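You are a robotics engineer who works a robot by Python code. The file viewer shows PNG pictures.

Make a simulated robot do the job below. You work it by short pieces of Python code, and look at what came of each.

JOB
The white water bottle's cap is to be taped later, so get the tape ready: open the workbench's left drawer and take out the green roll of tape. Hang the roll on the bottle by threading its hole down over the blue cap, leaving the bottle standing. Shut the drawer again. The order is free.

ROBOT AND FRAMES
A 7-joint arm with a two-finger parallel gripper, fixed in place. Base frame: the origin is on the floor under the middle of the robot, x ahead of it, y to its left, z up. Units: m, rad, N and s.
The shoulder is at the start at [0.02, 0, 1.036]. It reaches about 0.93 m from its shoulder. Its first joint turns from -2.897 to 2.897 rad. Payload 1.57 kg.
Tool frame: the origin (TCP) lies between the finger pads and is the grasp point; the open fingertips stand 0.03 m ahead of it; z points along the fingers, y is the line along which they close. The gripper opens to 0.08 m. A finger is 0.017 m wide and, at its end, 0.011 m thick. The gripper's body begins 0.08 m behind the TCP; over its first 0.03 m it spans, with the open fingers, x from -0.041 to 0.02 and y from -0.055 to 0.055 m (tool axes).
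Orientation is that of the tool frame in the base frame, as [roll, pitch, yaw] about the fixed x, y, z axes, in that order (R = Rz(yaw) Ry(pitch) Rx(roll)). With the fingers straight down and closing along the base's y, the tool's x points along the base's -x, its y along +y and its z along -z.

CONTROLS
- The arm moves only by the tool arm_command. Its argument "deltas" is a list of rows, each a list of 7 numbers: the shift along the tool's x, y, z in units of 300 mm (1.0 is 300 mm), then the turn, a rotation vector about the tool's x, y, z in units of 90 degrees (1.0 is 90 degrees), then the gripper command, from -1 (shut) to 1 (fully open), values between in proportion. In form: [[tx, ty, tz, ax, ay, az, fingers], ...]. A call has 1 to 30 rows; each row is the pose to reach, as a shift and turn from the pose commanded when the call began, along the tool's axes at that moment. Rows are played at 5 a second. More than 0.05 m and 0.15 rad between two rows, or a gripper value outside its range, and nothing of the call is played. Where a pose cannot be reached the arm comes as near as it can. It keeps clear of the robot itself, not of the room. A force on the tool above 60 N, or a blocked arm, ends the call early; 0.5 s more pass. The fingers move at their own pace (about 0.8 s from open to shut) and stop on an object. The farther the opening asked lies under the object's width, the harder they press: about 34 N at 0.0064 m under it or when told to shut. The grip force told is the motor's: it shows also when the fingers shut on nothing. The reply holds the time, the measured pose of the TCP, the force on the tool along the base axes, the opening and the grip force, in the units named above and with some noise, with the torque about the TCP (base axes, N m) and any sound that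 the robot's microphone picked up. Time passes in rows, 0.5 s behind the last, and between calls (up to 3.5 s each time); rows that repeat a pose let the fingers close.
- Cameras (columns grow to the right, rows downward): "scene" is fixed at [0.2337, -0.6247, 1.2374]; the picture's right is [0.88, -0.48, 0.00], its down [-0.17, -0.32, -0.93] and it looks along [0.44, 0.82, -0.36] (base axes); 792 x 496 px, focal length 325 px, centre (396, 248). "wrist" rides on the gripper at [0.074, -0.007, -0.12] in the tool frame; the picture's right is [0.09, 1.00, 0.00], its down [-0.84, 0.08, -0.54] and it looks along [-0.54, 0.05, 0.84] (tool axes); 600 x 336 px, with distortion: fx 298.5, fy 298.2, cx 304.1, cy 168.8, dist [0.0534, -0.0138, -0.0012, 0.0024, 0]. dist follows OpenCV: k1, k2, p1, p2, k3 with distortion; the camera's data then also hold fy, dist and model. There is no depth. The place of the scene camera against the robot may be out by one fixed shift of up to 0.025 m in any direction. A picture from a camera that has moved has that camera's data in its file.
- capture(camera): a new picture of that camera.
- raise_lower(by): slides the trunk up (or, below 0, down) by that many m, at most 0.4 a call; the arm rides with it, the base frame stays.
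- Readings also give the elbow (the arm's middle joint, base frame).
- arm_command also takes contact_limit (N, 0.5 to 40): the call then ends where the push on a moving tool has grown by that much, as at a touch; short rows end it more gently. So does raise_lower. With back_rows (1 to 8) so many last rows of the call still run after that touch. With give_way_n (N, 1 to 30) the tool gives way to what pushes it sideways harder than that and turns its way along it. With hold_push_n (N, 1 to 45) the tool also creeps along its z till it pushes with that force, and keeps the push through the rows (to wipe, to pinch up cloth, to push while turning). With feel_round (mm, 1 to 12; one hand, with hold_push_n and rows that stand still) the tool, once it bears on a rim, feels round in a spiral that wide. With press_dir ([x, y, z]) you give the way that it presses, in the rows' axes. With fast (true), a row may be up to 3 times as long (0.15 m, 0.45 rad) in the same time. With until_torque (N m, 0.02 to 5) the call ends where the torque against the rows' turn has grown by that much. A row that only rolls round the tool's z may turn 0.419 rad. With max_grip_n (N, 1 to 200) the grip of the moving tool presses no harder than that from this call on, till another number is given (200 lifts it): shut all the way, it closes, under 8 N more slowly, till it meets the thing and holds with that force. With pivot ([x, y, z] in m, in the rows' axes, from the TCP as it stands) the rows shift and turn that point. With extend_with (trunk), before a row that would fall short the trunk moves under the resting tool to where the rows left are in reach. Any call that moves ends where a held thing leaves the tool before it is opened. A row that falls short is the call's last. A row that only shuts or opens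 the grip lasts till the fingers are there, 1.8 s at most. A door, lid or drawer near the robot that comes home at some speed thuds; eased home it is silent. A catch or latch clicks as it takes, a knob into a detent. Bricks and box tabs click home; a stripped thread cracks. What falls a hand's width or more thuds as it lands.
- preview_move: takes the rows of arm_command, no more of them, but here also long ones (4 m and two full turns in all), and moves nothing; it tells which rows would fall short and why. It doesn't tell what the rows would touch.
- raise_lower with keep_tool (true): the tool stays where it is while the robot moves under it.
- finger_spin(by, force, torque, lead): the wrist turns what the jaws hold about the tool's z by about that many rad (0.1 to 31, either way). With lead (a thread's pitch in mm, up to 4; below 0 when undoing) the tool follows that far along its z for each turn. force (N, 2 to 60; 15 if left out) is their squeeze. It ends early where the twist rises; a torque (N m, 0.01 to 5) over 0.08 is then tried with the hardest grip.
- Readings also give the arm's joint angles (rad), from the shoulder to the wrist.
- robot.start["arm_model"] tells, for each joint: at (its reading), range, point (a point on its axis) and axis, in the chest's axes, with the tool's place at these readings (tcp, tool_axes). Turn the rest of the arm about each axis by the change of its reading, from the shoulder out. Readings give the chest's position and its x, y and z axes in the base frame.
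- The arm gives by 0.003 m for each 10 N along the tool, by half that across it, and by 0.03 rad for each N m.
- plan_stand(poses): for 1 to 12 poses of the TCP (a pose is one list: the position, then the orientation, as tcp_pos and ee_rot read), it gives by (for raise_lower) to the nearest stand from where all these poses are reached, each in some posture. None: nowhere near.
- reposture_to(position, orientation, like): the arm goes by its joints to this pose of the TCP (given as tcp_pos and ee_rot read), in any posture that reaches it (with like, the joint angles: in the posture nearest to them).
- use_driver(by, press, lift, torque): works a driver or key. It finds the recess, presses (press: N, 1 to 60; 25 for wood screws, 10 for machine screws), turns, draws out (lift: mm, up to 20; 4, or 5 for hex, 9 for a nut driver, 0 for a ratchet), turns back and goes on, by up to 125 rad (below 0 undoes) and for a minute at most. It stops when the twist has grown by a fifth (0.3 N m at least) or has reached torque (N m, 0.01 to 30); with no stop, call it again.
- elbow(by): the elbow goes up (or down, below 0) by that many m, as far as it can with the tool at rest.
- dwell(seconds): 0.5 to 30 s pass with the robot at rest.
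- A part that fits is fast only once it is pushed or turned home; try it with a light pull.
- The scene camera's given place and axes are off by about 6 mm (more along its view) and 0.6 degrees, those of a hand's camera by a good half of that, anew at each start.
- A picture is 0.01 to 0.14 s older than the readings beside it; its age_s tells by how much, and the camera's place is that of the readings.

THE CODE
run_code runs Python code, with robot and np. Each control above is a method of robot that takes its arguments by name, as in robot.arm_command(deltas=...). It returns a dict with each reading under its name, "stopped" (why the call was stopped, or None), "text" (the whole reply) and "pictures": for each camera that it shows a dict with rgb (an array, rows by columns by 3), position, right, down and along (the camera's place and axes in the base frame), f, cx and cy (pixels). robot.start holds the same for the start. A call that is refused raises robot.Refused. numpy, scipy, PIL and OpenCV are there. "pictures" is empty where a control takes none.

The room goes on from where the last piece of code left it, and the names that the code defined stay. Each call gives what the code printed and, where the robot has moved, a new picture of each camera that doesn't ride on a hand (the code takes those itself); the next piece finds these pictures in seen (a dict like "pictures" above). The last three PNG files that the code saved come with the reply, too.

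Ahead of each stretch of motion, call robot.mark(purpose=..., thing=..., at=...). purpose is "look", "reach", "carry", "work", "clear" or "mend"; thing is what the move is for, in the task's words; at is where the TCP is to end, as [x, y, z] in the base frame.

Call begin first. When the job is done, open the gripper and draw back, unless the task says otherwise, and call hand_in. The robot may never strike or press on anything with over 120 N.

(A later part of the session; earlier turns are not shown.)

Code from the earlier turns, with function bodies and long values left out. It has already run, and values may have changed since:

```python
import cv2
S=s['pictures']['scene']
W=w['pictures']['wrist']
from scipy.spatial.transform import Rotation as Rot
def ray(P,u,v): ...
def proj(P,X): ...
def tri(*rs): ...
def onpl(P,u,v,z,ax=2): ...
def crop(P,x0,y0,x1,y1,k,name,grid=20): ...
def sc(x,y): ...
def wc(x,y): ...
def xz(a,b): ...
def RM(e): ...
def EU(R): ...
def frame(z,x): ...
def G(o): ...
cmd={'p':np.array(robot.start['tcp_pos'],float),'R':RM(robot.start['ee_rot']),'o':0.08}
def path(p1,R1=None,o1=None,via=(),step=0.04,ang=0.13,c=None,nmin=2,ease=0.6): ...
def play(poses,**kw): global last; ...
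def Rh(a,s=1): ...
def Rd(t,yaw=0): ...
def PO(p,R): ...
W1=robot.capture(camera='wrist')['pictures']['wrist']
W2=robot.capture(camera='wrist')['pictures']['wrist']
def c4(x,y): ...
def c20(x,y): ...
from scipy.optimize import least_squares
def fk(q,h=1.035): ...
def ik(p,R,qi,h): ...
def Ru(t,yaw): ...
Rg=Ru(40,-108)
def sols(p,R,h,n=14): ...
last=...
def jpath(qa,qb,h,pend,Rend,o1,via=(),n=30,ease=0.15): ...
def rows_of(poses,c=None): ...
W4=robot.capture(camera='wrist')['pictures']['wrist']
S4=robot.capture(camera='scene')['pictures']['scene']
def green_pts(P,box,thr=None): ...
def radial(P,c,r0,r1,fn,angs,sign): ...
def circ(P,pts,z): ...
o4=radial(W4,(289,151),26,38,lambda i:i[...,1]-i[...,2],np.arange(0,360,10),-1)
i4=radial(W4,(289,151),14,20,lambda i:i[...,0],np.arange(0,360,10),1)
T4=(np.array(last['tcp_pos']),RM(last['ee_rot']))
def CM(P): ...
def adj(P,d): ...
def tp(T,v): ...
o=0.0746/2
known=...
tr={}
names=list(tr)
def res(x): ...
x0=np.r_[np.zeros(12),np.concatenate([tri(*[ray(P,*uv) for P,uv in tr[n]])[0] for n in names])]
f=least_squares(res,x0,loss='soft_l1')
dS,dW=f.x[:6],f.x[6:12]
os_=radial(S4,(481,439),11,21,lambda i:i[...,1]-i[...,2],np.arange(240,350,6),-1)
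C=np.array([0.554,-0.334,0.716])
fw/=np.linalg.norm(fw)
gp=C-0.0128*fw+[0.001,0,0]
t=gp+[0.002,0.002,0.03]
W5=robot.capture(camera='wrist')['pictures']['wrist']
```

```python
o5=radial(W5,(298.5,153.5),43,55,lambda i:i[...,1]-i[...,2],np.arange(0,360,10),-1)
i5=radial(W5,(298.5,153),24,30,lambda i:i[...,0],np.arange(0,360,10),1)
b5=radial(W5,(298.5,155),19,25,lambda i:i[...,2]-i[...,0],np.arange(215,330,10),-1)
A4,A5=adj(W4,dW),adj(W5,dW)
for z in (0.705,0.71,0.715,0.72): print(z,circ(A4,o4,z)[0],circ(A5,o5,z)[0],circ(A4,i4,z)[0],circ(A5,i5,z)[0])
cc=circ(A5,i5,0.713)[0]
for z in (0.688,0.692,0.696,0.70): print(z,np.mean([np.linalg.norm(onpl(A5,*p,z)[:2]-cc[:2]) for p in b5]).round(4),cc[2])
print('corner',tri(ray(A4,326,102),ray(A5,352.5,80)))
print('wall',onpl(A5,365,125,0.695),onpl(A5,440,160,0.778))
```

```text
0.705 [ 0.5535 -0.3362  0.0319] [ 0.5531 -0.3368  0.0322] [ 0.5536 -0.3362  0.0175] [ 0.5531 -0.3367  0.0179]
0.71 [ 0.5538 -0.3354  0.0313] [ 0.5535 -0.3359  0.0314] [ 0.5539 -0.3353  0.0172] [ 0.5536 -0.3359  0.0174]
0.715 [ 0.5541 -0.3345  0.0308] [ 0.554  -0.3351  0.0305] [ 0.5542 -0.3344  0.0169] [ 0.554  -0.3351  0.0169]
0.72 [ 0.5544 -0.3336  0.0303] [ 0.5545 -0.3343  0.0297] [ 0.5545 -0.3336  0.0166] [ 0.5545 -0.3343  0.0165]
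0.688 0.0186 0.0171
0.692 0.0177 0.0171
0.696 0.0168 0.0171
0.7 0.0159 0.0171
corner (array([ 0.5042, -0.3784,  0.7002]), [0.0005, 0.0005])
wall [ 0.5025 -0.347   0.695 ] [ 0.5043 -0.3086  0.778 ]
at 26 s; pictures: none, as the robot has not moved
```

```python
C=np.array([0.5538,-0.3354,0.713])
gp=C-0.013*fw+[0.0005,0,0];gp[2]=0.726
play(path(gp,Rg,step=0.01),contact_limit=6)
W6=robot.capture(camera='wrist')['pictures']['wrist'];T6=(np.array(last['tcp_pos']),RM(last['ee_rot']))
crop(W6,150,40,450,300,4,'w.png',20)
```

```text
clock: 27.7
tcp_pos: [0.5585, -0.3243, 0.7261]
ee_rot: [3.135, -0.7, -1.882]
contact_force: [1.2, -0.8, -0.3]
ft_torque: [0.0, -0.01, 0.02]
opening: 0.0715
finger_force: 0.1
joint angles: [0.237, 1.531, -0.161, 0.888, 2.44, -0.915, 2.129]
elbow: [0.371, -0.0883, 1.1273]
joints allow a turn about the tool's z of: [1.047, -5.236]
trunk travel left (down, up): [-0.326, 0.154]
chest position: [0.0002, -0.0001, 1.1461]
chest axes: [[1.0, 0.0, 0.0], [0.0, 1.0, 0.0], [0.0, 0.0, 1.0]]
at 28 s; pictures: scene, w.png
```

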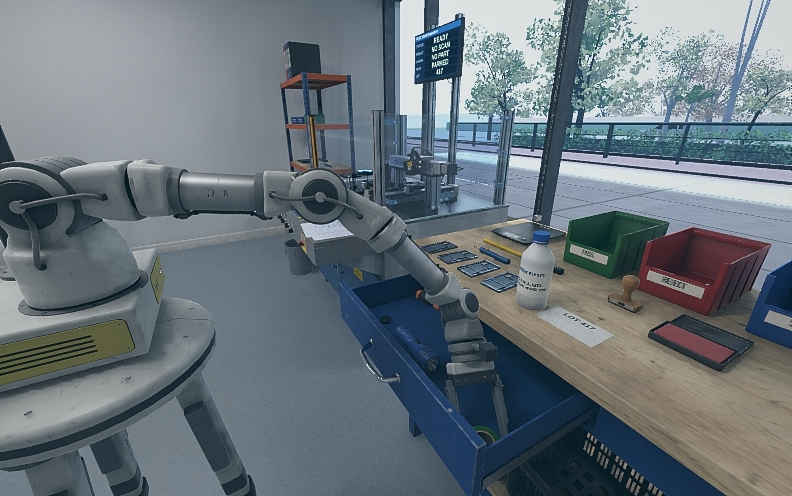

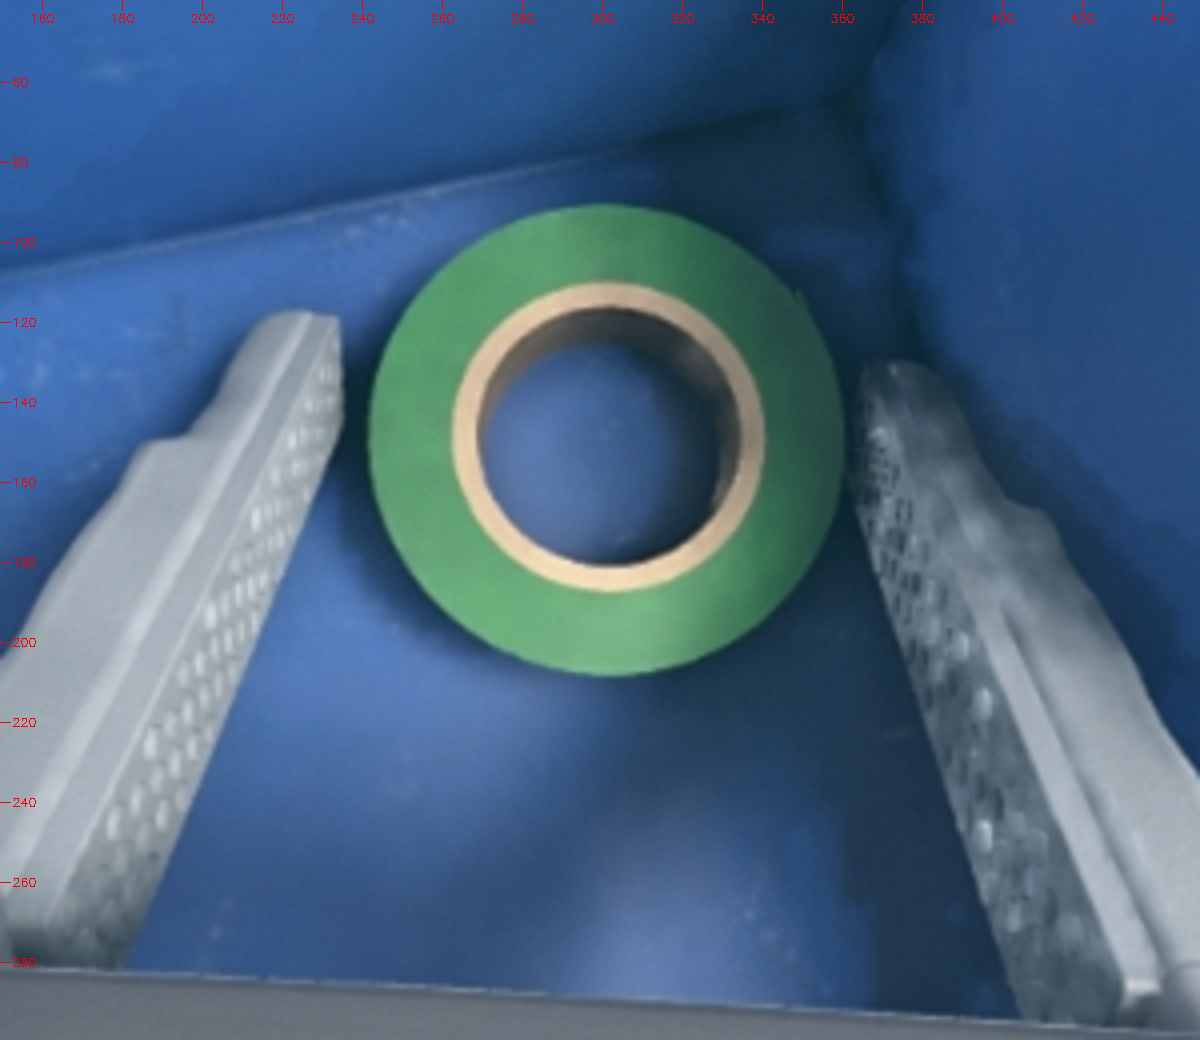

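```python
play([(gp,Rg,0.0)],max_grip_n=20)
W7=robot.capture(camera='wrist')['pictures']['wrist'];T7=(np.array(last['tcp_pos']),RM(last['ee_rot']))
crop(W7,150,40,450,300,4,'w.png',20)
```

```text
clock: 28.7
tcp_pos: [0.5588, -0.3241, 0.7262]
ee_rot: [3.135, -0.701, -1.88]
contact_force: [0.8, 0.2, 0.3]
mean force: [-0.1, -0.06, 0.22]
ft_torque: [-0.03, 0.03, 0.0]
opening: 0.06
finger_force: 18.3
joint angles: [0.237, 1.532, -0.161, 0.885, 2.44, -0.916, 2.128]
elbow: [0.371, -0.0883, 1.1273]
joints allow a turn about the tool's z of: [1.047, -5.236]
trunk travel left (down, up): [-0.326, 0.154]
chest position: [0.0002, -0.0001, 1.1461]
chest axes: [[1.0, 0.0, 0.0], [0.0, 1.0, 0.0], [0.0, 0.0, 1.0]]
at 29 s; pictures: scene, w.png
```

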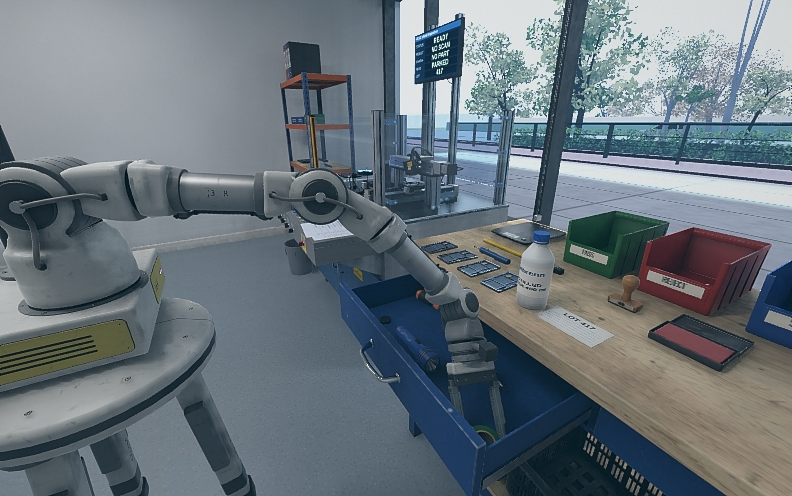

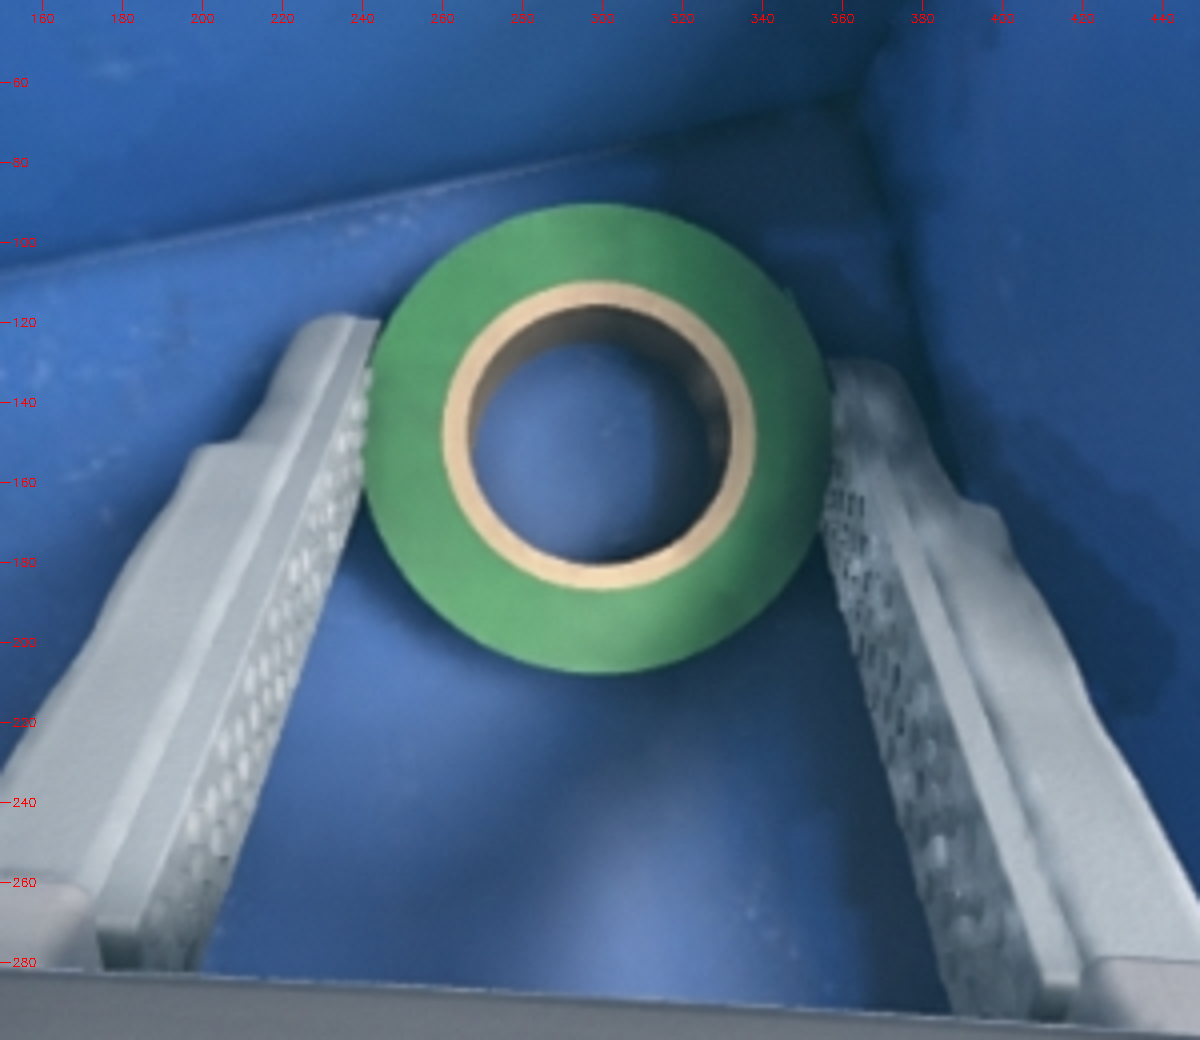

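```python
A7=adj(W7,dW)
i7=radial(W7,(299.3,148),29,36,lambda i:i[...,0],np.arange(0,360,10),1)
o7=radial(W7,(299.3,149),54,64,lambda i:i[...,1]-i[...,2],np.arange(0,360,10),-1)
for z in (0.711,0.713,0.715):print(z,circ(A7,i7,z),circ(A7,o7,z),circ(A4,o4,z))
c7=circ(A7,i7,0.713)[0]
top_t=T7[1].T@(np.r_[c7[:2],0.713]-T7[0]);up_t=T7[1].T@np.array([0,0,1.])
print(top_t,up_t)
B=np.array([0.805,-0.200,1.023])
Rb=Ru(40,-35);fb=Rb[:,2].copy();fb[2]=0;fb/=np.linalg.norm(fb)
seat=B+[0,0,-0.006]-Rb@top_t
robot.mark(purpose='carry',thing='green roll of tape',at=list(map(float,seat)))
last=robot.raise_lower(by=0.10);print(last['text'])
cmd['p']=cmd['p']+[0,0,last['tcp_pos'][2]-T7[0][2]]
t=B+[0,0,0.018+0.03]-0.06*fb-Rb@top_t
ps=path(t,Rb,via=[cmd['p']+[0,0,0.15],t+[-0.10,-0.03,0.0]],step=0.035,ang=0.11)
pv=robot.preview_move(deltas=rows_of(ps))['text'];print(t,pv)
if 'every row' in pv and last['opening']>0.055 and not last['stopped']:
    play(ps)
W8=robot.capture(camera='wrist')['pictures']['wrist'];T8=(np.array(last['tcp_pos']),RM(last['ee_rot']))
crop(W8,150,0,450,260,4,'w.png',20)
```

```text
0.711 (array([ 0.5542, -0.3365,  0.0173]), 4e-05) (array([ 0.5542, -0.3365,  0.0311]), 8e-05) (array([ 0.5539, -0.3352,  0.0312]), 0.0001)
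0.713 (array([ 0.5544, -0.3361,  0.0171]), 4e-05) (array([ 0.5544, -0.3361,  0.0307]), 8e-05) (array([ 0.554 , -0.3348,  0.031 ]), 0.0001)
0.715 (array([ 0.5546, -0.3358,  0.0168]), 4e-05) (array([ 0.5545, -0.3358,  0.0303]), 8e-05) (array([ 0.5541, -0.3345,  0.0308]), 0.0001)
[0.00124491 0.00041892 0.01832688] [ 0.64498221  0.00503805 -0.76418098]
clock: 30.6
tcp_pos: [0.5582, -0.3236, 0.824]
ee_rot: [3.137, -0.701, -1.881]
contact_force: [-0.1, 0.2, -0.1]
ft_torque: [0.02, 0.01, -0.03]
opening: 0.06
finger_force: 18.4
joint angles: [0.232, 1.534, -0.175, 0.887, 2.454, -0.908, 2.124]
elbow: [0.3733, -0.0884, 1.226]
trunk travel left (down, up): [-0.426, 0.054]
chest position: [-0.0009, 0.0001, 1.2465]
chest axes: [[1.0, 0.0, 0.0], [0.0, 1.0, 0.0], [0.0, 0.0, 1.0]]
[ 0.74566012 -0.15793836  1.08423899] every row is in reach
clock: 34.2
tcp_pos: [0.745, -0.1624, 1.0865]
ee_rot: [-3.138, -0.696, -0.616]
contact_force: [-1.0, -0.5, 0.6]
ft_torque: [0.02, 0.04, -0.01]
opening: 0.06
finger_force: 18.0
joint angles: [0.211, 0.963, 0.15, 1.222, 2.175, -0.496, 1.215]
elbow: [0.3286, -0.0604, 1.4249]
joints allow a turn about the tool's z of: [2.094, -4.363]
trunk travel left (down, up): [-0.426, 0.054]
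chest position: [-0.0009, 0.0001, 1.246]
chest axes: [[1.0, 0.0, 0.0], [0.0, 1.0, 0.0], [0.0, 0.0, 1.0]]
at 34 s; pictures: scene, w.png
```

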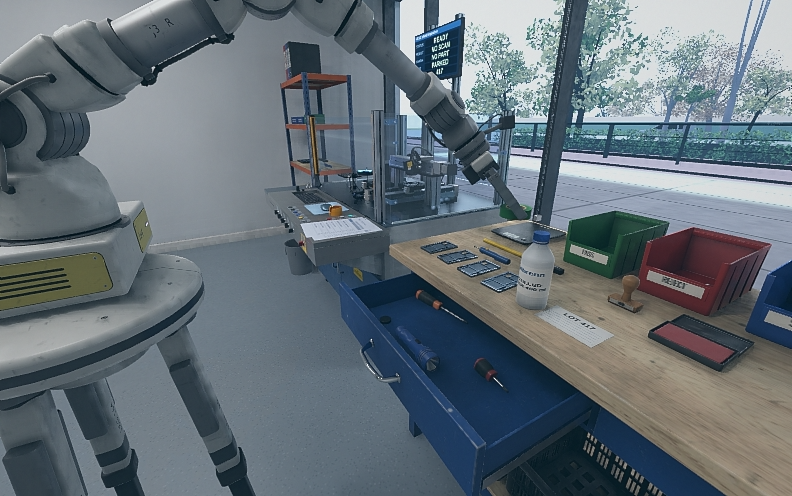

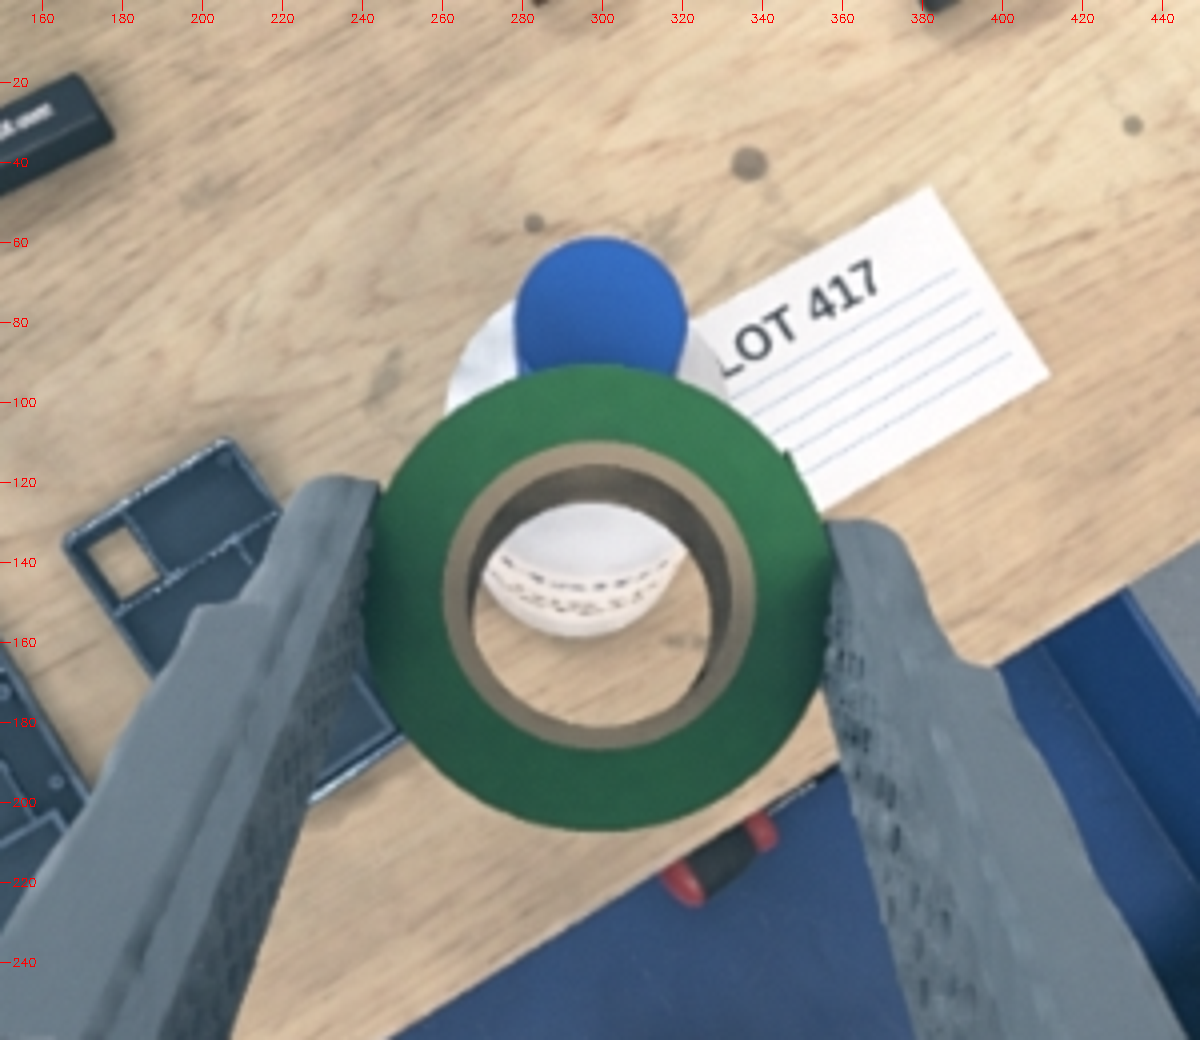

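```python
r=robot.capture(camera='wrist');print(r['text'])
W8=r['pictures']['wrist'];A8=adj(W8,dW);T8=(np.array(r['tcp_pos']),RM(r['ee_rot']))
S8=robot.capture(camera='scene')['pictures']['scene'];AS=adj(S8,dS)
k8=radial(W8,(299.5,80),17,26,lambda i:i[...,0]-i[...,2],np.arange(180,361,8),1)
for z in (1.015,1.02,1.025,1.03):
    c_=circ(A8,k8,z);print(z,c_,proj(AS,np.r_[c_[0][:2],z]).round(1))
print('roll top',tp(T8,top_t),proj(AS,tp(T8,top_t)),T8[1]@up_t)
crop(S8,480,180,570,270,12,'sc.png',10)
crop(W8,250,40,350,200,6,'w.png',10)
```

```text
taken
Traceback (most recent call last):
  File "code25", line 3, in <module>
    W8=r['pictures']['wrist'];A8=adj(W8,dW);T8=(np.array(r['tcp_pos']),RM(r['ee_rot']))
                                                         ~^^^^^^^^^^^
KeyError: 'tcp_pos'
at 34 s; pictures: none, as the robot has not moved
```

```python
Mt=T7[1].T@CM(W7);ct=T7[1].T@(W7['position']-T7[0]);print(ct)
def TW(P):
    R=CM(P)@np.linalg.inv(Mt);return (P['position']-R@ct,R)
T8=TW(W8);print(T8[0],cmd['p'])
S8=robot.capture(camera='scene')['pictures']['scene'];AS=adj(S8,dS)
k8=radial(W8,(299.5,80),17,26,lambda i:i[...,0]-i[...,2],np.arange(180,361,8),1)
for z in (1.015,1.02,1.025,1.03):
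    c_=circ(A8,k8,z);print(z,c_,proj(AS,np.r_[c_[0][:2],z]).round(1))
print('roll top',tp(T8,top_t),proj(AS,tp(T8,top_t)),T8[1]@up_t)
crop(S8,480,180,570,270,12,'sc.png',10)
crop(W8,250,40,350,200,6,'w.png',10)
```

```text
[ 0.07433423 -0.00550707 -0.11971443]
[ 0.74527049 -0.15817067  1.08635974] [ 0.74566012 -0.15793836  1.08423899]
1.015 (array([ 0.807 , -0.1997,  0.0157]), 3e-05) [[542.5 234.7]]
1.02 (array([ 0.8053, -0.1984,  0.0154]), 3e-05) [[541.8 232.4]]
1.025 (array([ 0.8035, -0.1971,  0.015 ]), 3e-05) [[541.1 230.1]]
1.03 (array([ 0.8018, -0.1958,  0.0146]), 3e-05) [[540.4 227.8]]
roll top [ 0.75545172 -0.16577306  1.07309049] [[516.06785927 207.24197492]] [-1.70633817e-04 -9.52357871e-03  9.99888819e-01]
at 34 s; pictures: sc.png, w.png
```

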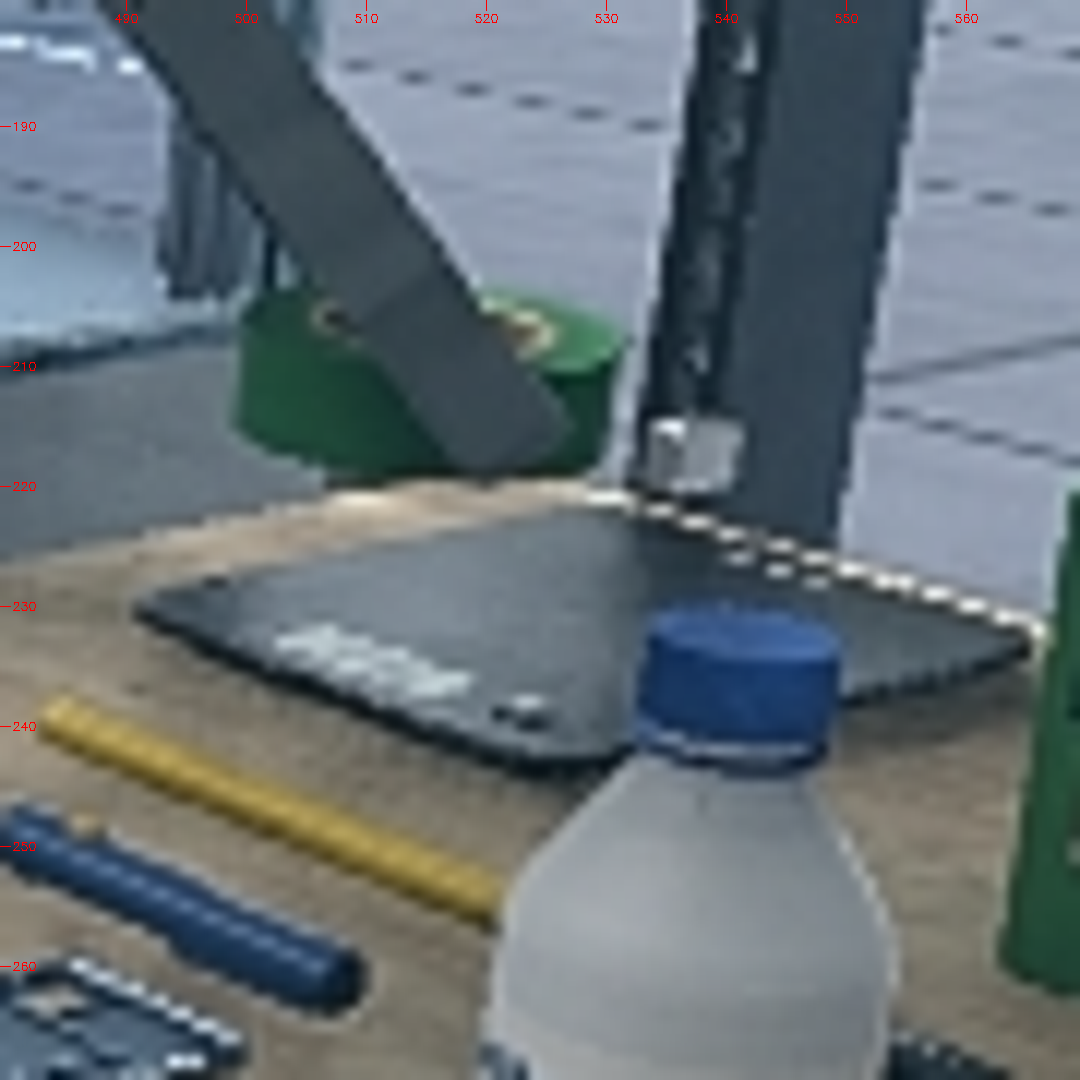

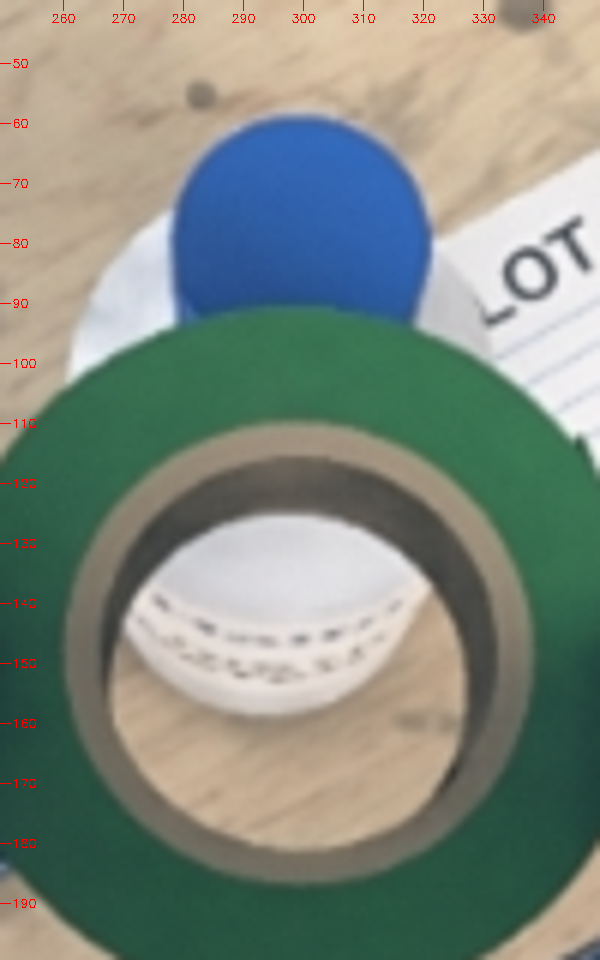

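```python
B=np.array([0.8053,-0.1984,1.020])
u=T8[1]@up_t
Rb2=Rot.from_rotvec(np.cross(u,[0,0,1])).as_matrix()@Rb
t=B+[0,0,0.019+0.006]-Rb2@top_t
ps=path(t,Rb2,via=[t+[-0.005,0.003,0.02]],step=0.012,ease=0.9)
pv=robot.preview_move(deltas=rows_of(ps+[(t+[0,0,-0.035],Rb2,0)]))['text'];print(pv)
if 'every row' in pv: play(ps)
W9=robot.capture(camera='wrist')['pictures']['wrist'];A9=adj(W9,dW);T9=TW(W9)
print(T9[0],tp(T9,top_t),T9[1]@up_t)
crop(W9,250,100,350,200,10,'w.png',10)
S9=robot.capture(camera='scene')['pictures']['scene']
crop(S9,500,190,580,270,12,'sc.png',10)
```

```text
every row is in reach
clock: 36.4
tcp_pos: [0.7956, -0.1931, 1.0598]
ee_rot: [3.132, -0.703, -0.609]
contact_force: [-0.1, -0.4, 0.1]
ft_torque: [0.02, -0.03, 0.03]
opening: 0.06
finger_force: 17.9
joint angles: [0.262, 1.196, 0.253, 0.843, 2.227, -0.611, 1.005]
elbow: [0.3591, -0.0816, 1.3456]
joints allow a turn about the tool's z of: [2.269, -4.014]
trunk travel left (down, up): [-0.426, 0.054]
chest position: [-0.0008, 0.0001, 1.246]
chest axes: [[1.0, 0.0, -0.0001], [0.0, 1.0, 0.0], [0.0001, 0.0, 1.0]]
[ 0.79556468 -0.18957673  1.05976486] [ 0.80578384 -0.19732119  1.04660672] [-0.00298661  0.00128305  0.99998835]
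at 36 s; pictures: scene, w.png, sc.png
```

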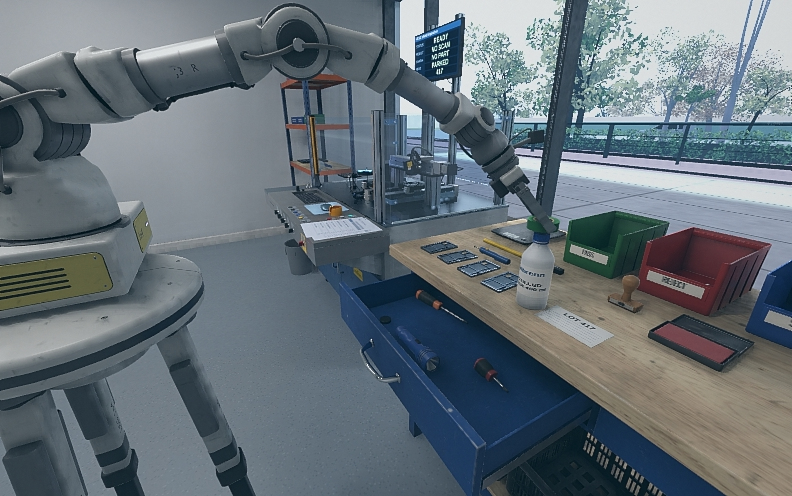

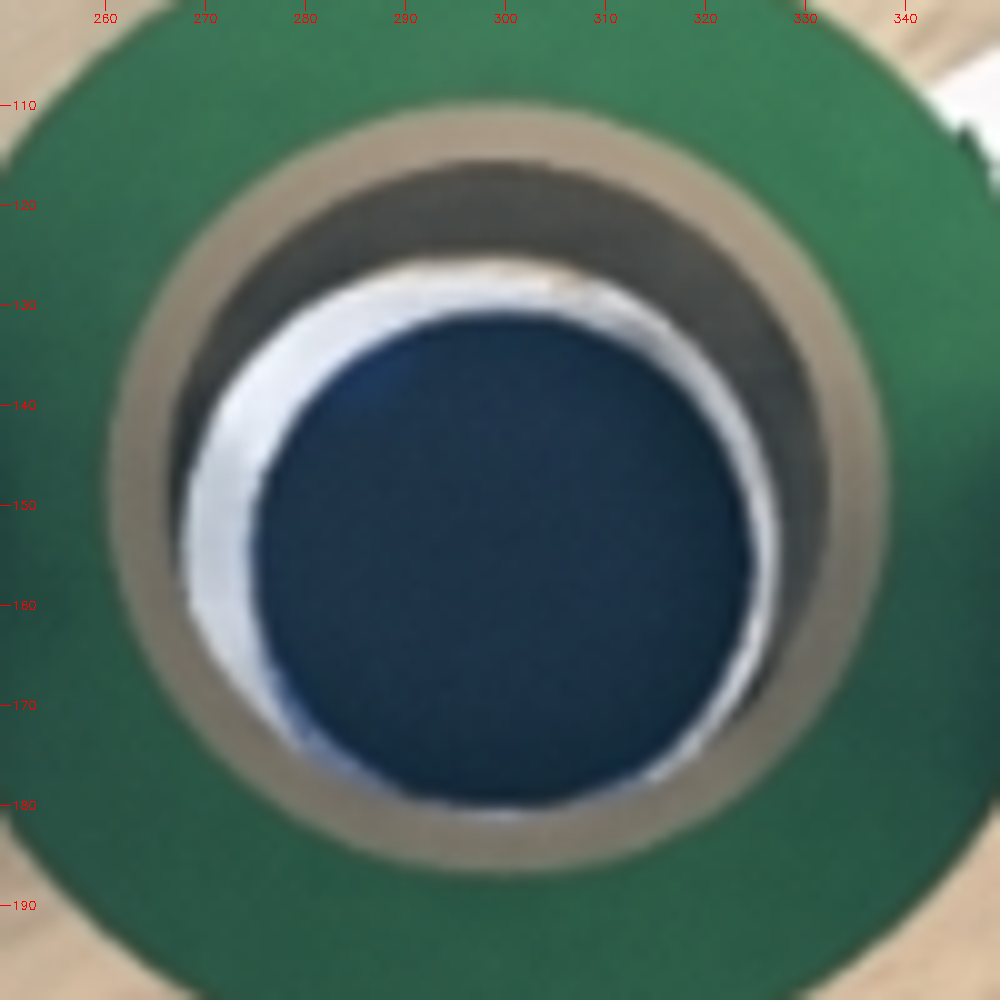

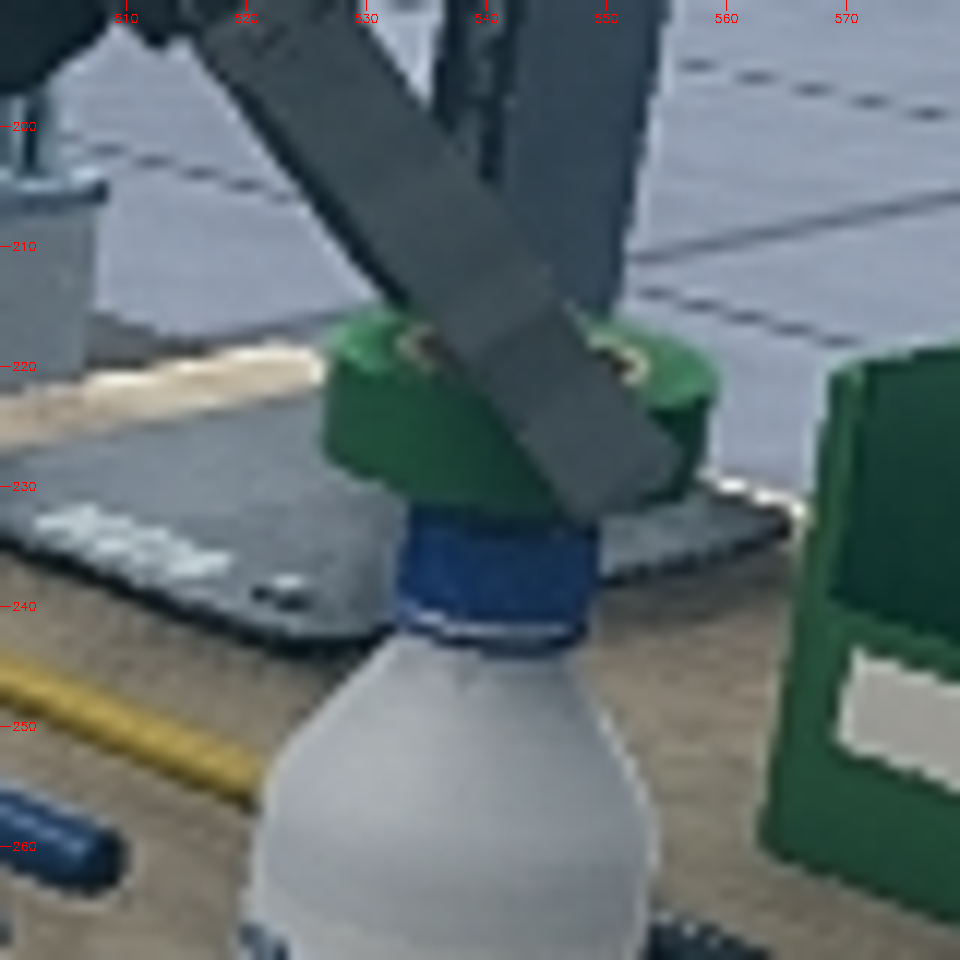

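```python
def meas():
    P=robot.capture(camera='wrist')['pictures']['wrist'];A=adj(P,dW);T=TW(P);zt=tp(T,top_t)[2]
    k=radial(P,(299.7,155.3),22,28.5,lambda i:i[...,0],np.arange(165,375,8),1)
    b=radial(P,(297.5,154.5),27,32,lambda i:i[...,0],np.arange(185,370,8),-1)
    ck=circ(A,k,1.020)[0];cb=circ(A,b,zt-0.019)[0]
    print(T[0].round(4),'top',tp(T,top_t).round(4),'bottom',cb,'cap',ck,'off',(ck-cb)[:2].round(4))
    return (ck-cb)[:2]
offs=[meas() for _ in range(4)];print(cmd['p'])
```

```text
[ 0.7956 -0.1896  1.0598] top [ 0.8058 -0.1973  1.0466] bottom [ 0.8058 -0.1974  0.0173] cap [ 0.8057 -0.1991  0.0153] off [-0.0001 -0.0017]
[ 0.7956 -0.1896  1.0598] top [ 0.8058 -0.1973  1.0466] bottom [ 0.8058 -0.1974  0.0173] cap [ 0.8057 -0.1991  0.0153] off [-0.0001 -0.0017]
[ 0.7956 -0.1896  1.0598] top [ 0.8058 -0.1973  1.0466] bottom [ 0.8059 -0.1974  0.0173] cap [ 0.8057 -0.1991  0.0153] off [-0.0002 -0.0017]
[ 0.7956 -0.1896  1.0598] top [ 0.8058 -0.1973  1.0466] bottom [ 0.8059 -0.1974  0.0173] cap [ 0.8057 -0.1991  0.0153] off [-0.0002 -0.0017]
[ 0.79511149 -0.1906272   1.05816731]
at 36 s; pictures: none, as the robot has not moved
```

```python
t=cmd['p']+[-0.0001,-0.0014,-0.005]
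play(path(t,step=0.002))
off=meas()
```

```text
clock: 37.7
tcp_pos: [0.796, -0.1934, 1.0541]
ee_rot: [3.134, -0.703, -0.611]
contact_force: [-0.2, 0.1, -0.1]
ft_torque: [0.0, 0.03, -0.02]
opening: 0.06
finger_force: 18.4
joint angles: [0.264, 1.201, 0.25, 0.848, 2.222, -0.6, 1.012]
elbow: [0.3566, -0.0849, 1.3448]
joints allow a turn about the tool's z of: [2.269, -4.014]
trunk travel left (down, up): [-0.426, 0.054]
chest position: [-0.0009, 0.0001, 1.246]
chest axes: [[1.0, 0.0, 0.0], [0.0, 1.0, 0.0], [0.0, 0.0, 1.0]]
[ 0.795  -0.1919  1.0554] top [ 0.8052 -0.1996  1.0422] bottom [ 0.8055 -0.1997  0.0172] cap [ 0.806  -0.1999  0.0151] off [ 0.0005 -0.0002]
at 38 s; pictures: scene
```

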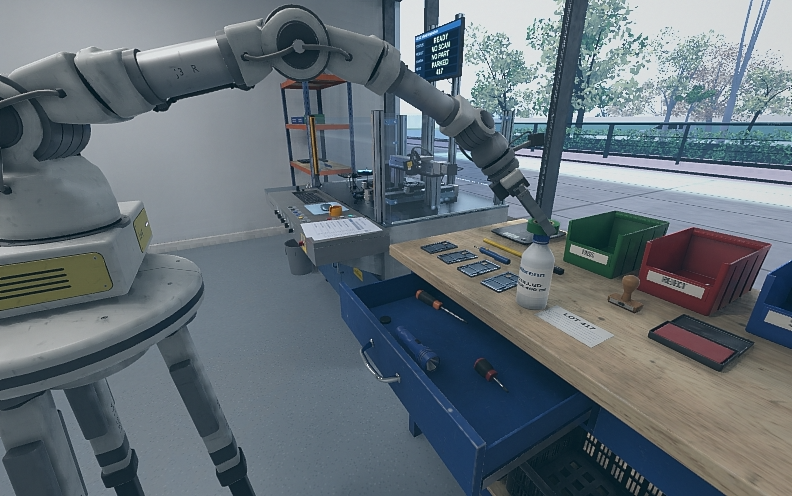

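```python
t=cmd['p']+[0.0003,0,-0.030]
robot.mark(purpose='carry',thing='green roll of tape',at=list(map(float,t)))
play(path(t,step=0.0035,ease=0.7),contact_limit=3)
W10=robot.capture(camera='wrist')['pictures']['wrist'];T10=TW(W10)
print(T10[0],tp(T10,top_t))
crop(W10,220,70,380,230,6,'w.png',10)
S10=robot.capture(camera='scene')['pictures']['scene']
crop(S10,490,200,590,320,9,'sc.png',10)
```

```text
clock: 40.4
tcp_pos: [0.7963, -0.1947, 1.0249]
ee_rot: [3.132, -0.703, -0.609]
contact_force: [0.2, -0.3, -0.2]
ft_torque: [0.01, 0.0, 0.03]
opening: 0.06
finger_force: 18.2
joint angles: [0.255, 1.257, 0.236, 0.82, 2.203, -0.574, 1.04]
elbow: [0.363, -0.0799, 1.3248]
joints allow a turn about the tool's z of: [2.269, -4.014]
trunk travel left (down, up): [-0.426, 0.054]
chest position: [-0.0009, 0.0001, 1.246]
chest axes: [[1.0, 0.0, 0.0], [0.0, 1.0, 0.0], [0.0, 0.0, 1.0]]
[ 0.79677087 -0.19200406  1.02567142] [ 0.80694607 -0.19979078  1.01250205]
at 40 s; pictures: scene, w.png, sc.png
```

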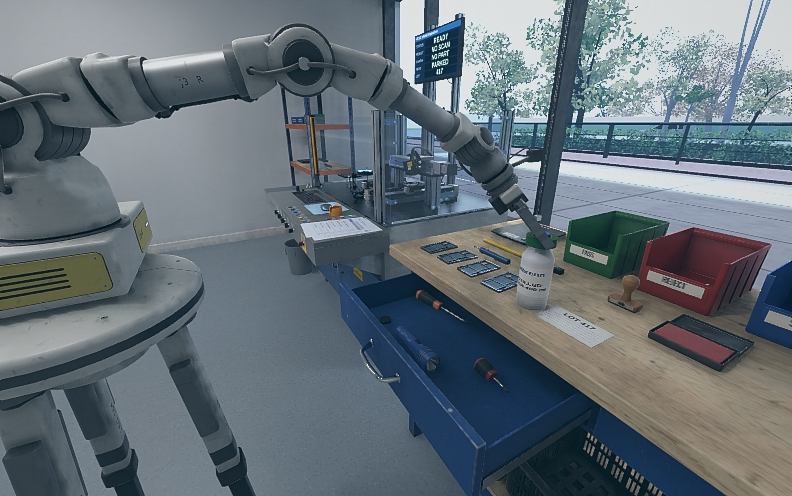

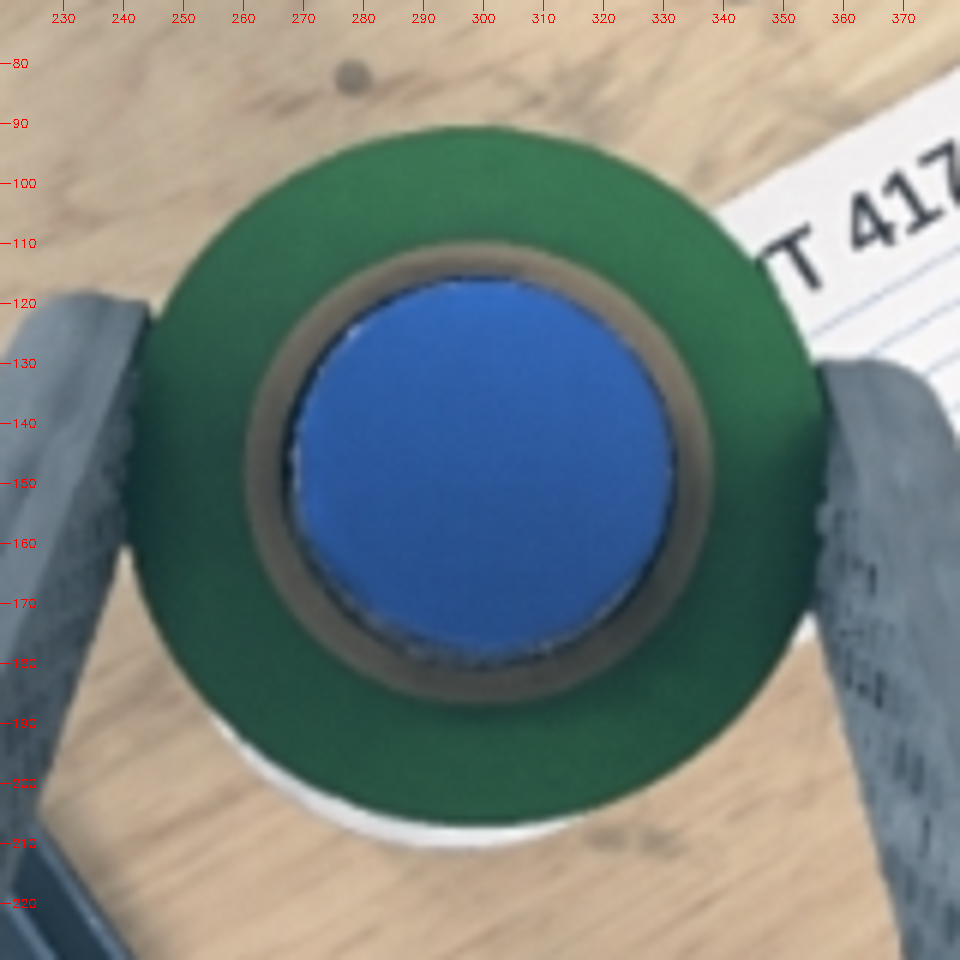

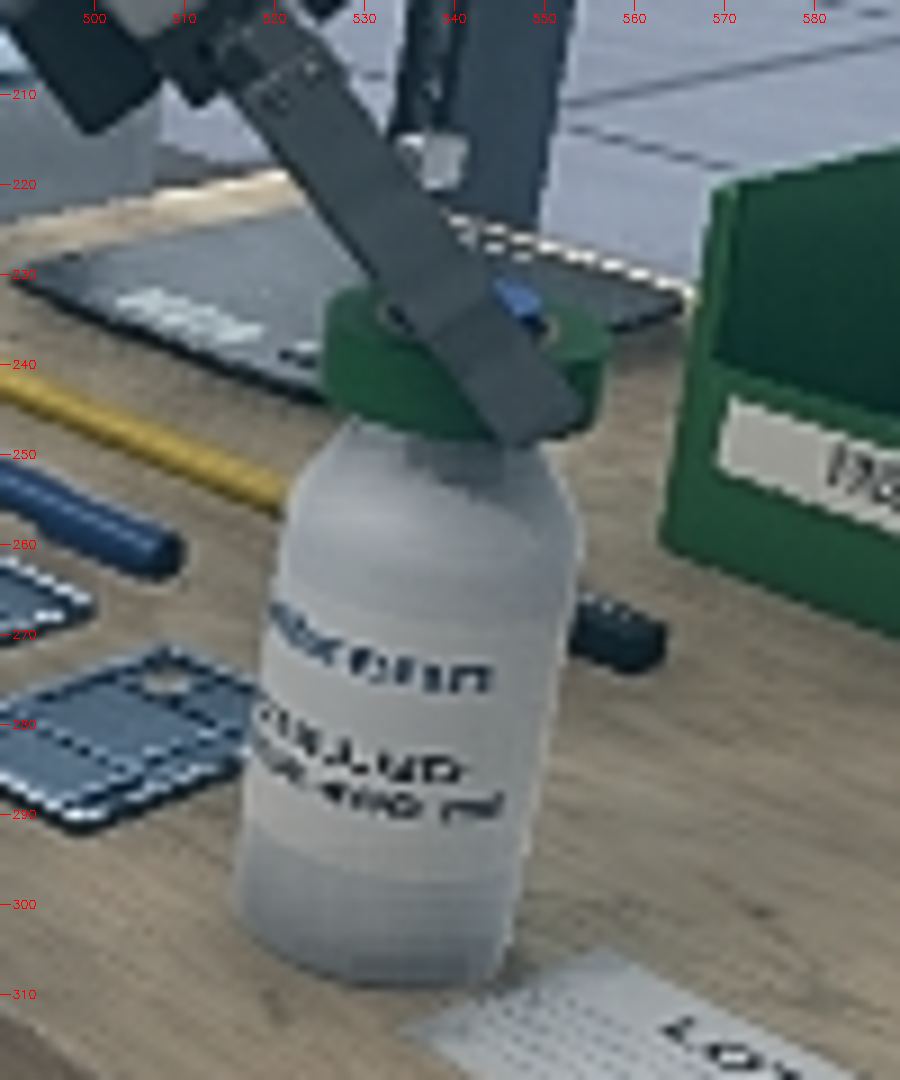

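```python
t=cmd['p']+[0,0,-0.005]
play(path(t,step=0.001,ease=0),contact_limit=2)
print(last['stopped'])
W11=robot.capture(camera='wrist')['pictures']['wrist'];T11=TW(W11)
print(T11[0],tp(T11,top_t))
crop(W11,220,70,380,230,6,'w.png',10)
```

```text
** cmd reset to measured
clock: 42.0
tcp_pos: [0.7952, -0.193, 1.0226]
ee_rot: [3.132, -0.703, -0.609]
contact_force: [0.0, 0.3, 0.5]
ft_torque: [0.0, 0.0, -0.03]
opening: 0.06
finger_force: 17.8
joint angles: [0.255, 1.258, 0.232, 0.824, 2.199, -0.569, 1.047]
elbow: [0.363, -0.0799, 1.3248]
joints allow a turn about the tool's z of: [2.269, -4.014]
trunk travel left (down, up): [-0.426, 0.054]
chest position: [-0.0009, 0.0001, 1.246]
chest axes: [[1.0, 0.0, 0.0], [0.0, 1.0, 0.0], [0.0, 0.0, 1.0]]
stopped in row 6: the force on the tool changed by as much as was asked; the commanded pose now lies on the row's line, as far along as the tool got
stopped in row 6: the force on the tool changed by as much as was asked; the commanded pose now lies on the row's line, as far along as the tool got
[ 0.79619592 -0.19114797  1.02467586] [ 0.80639371 -0.19891529  1.01151556]
at 42 s; pictures: scene, w.png
```

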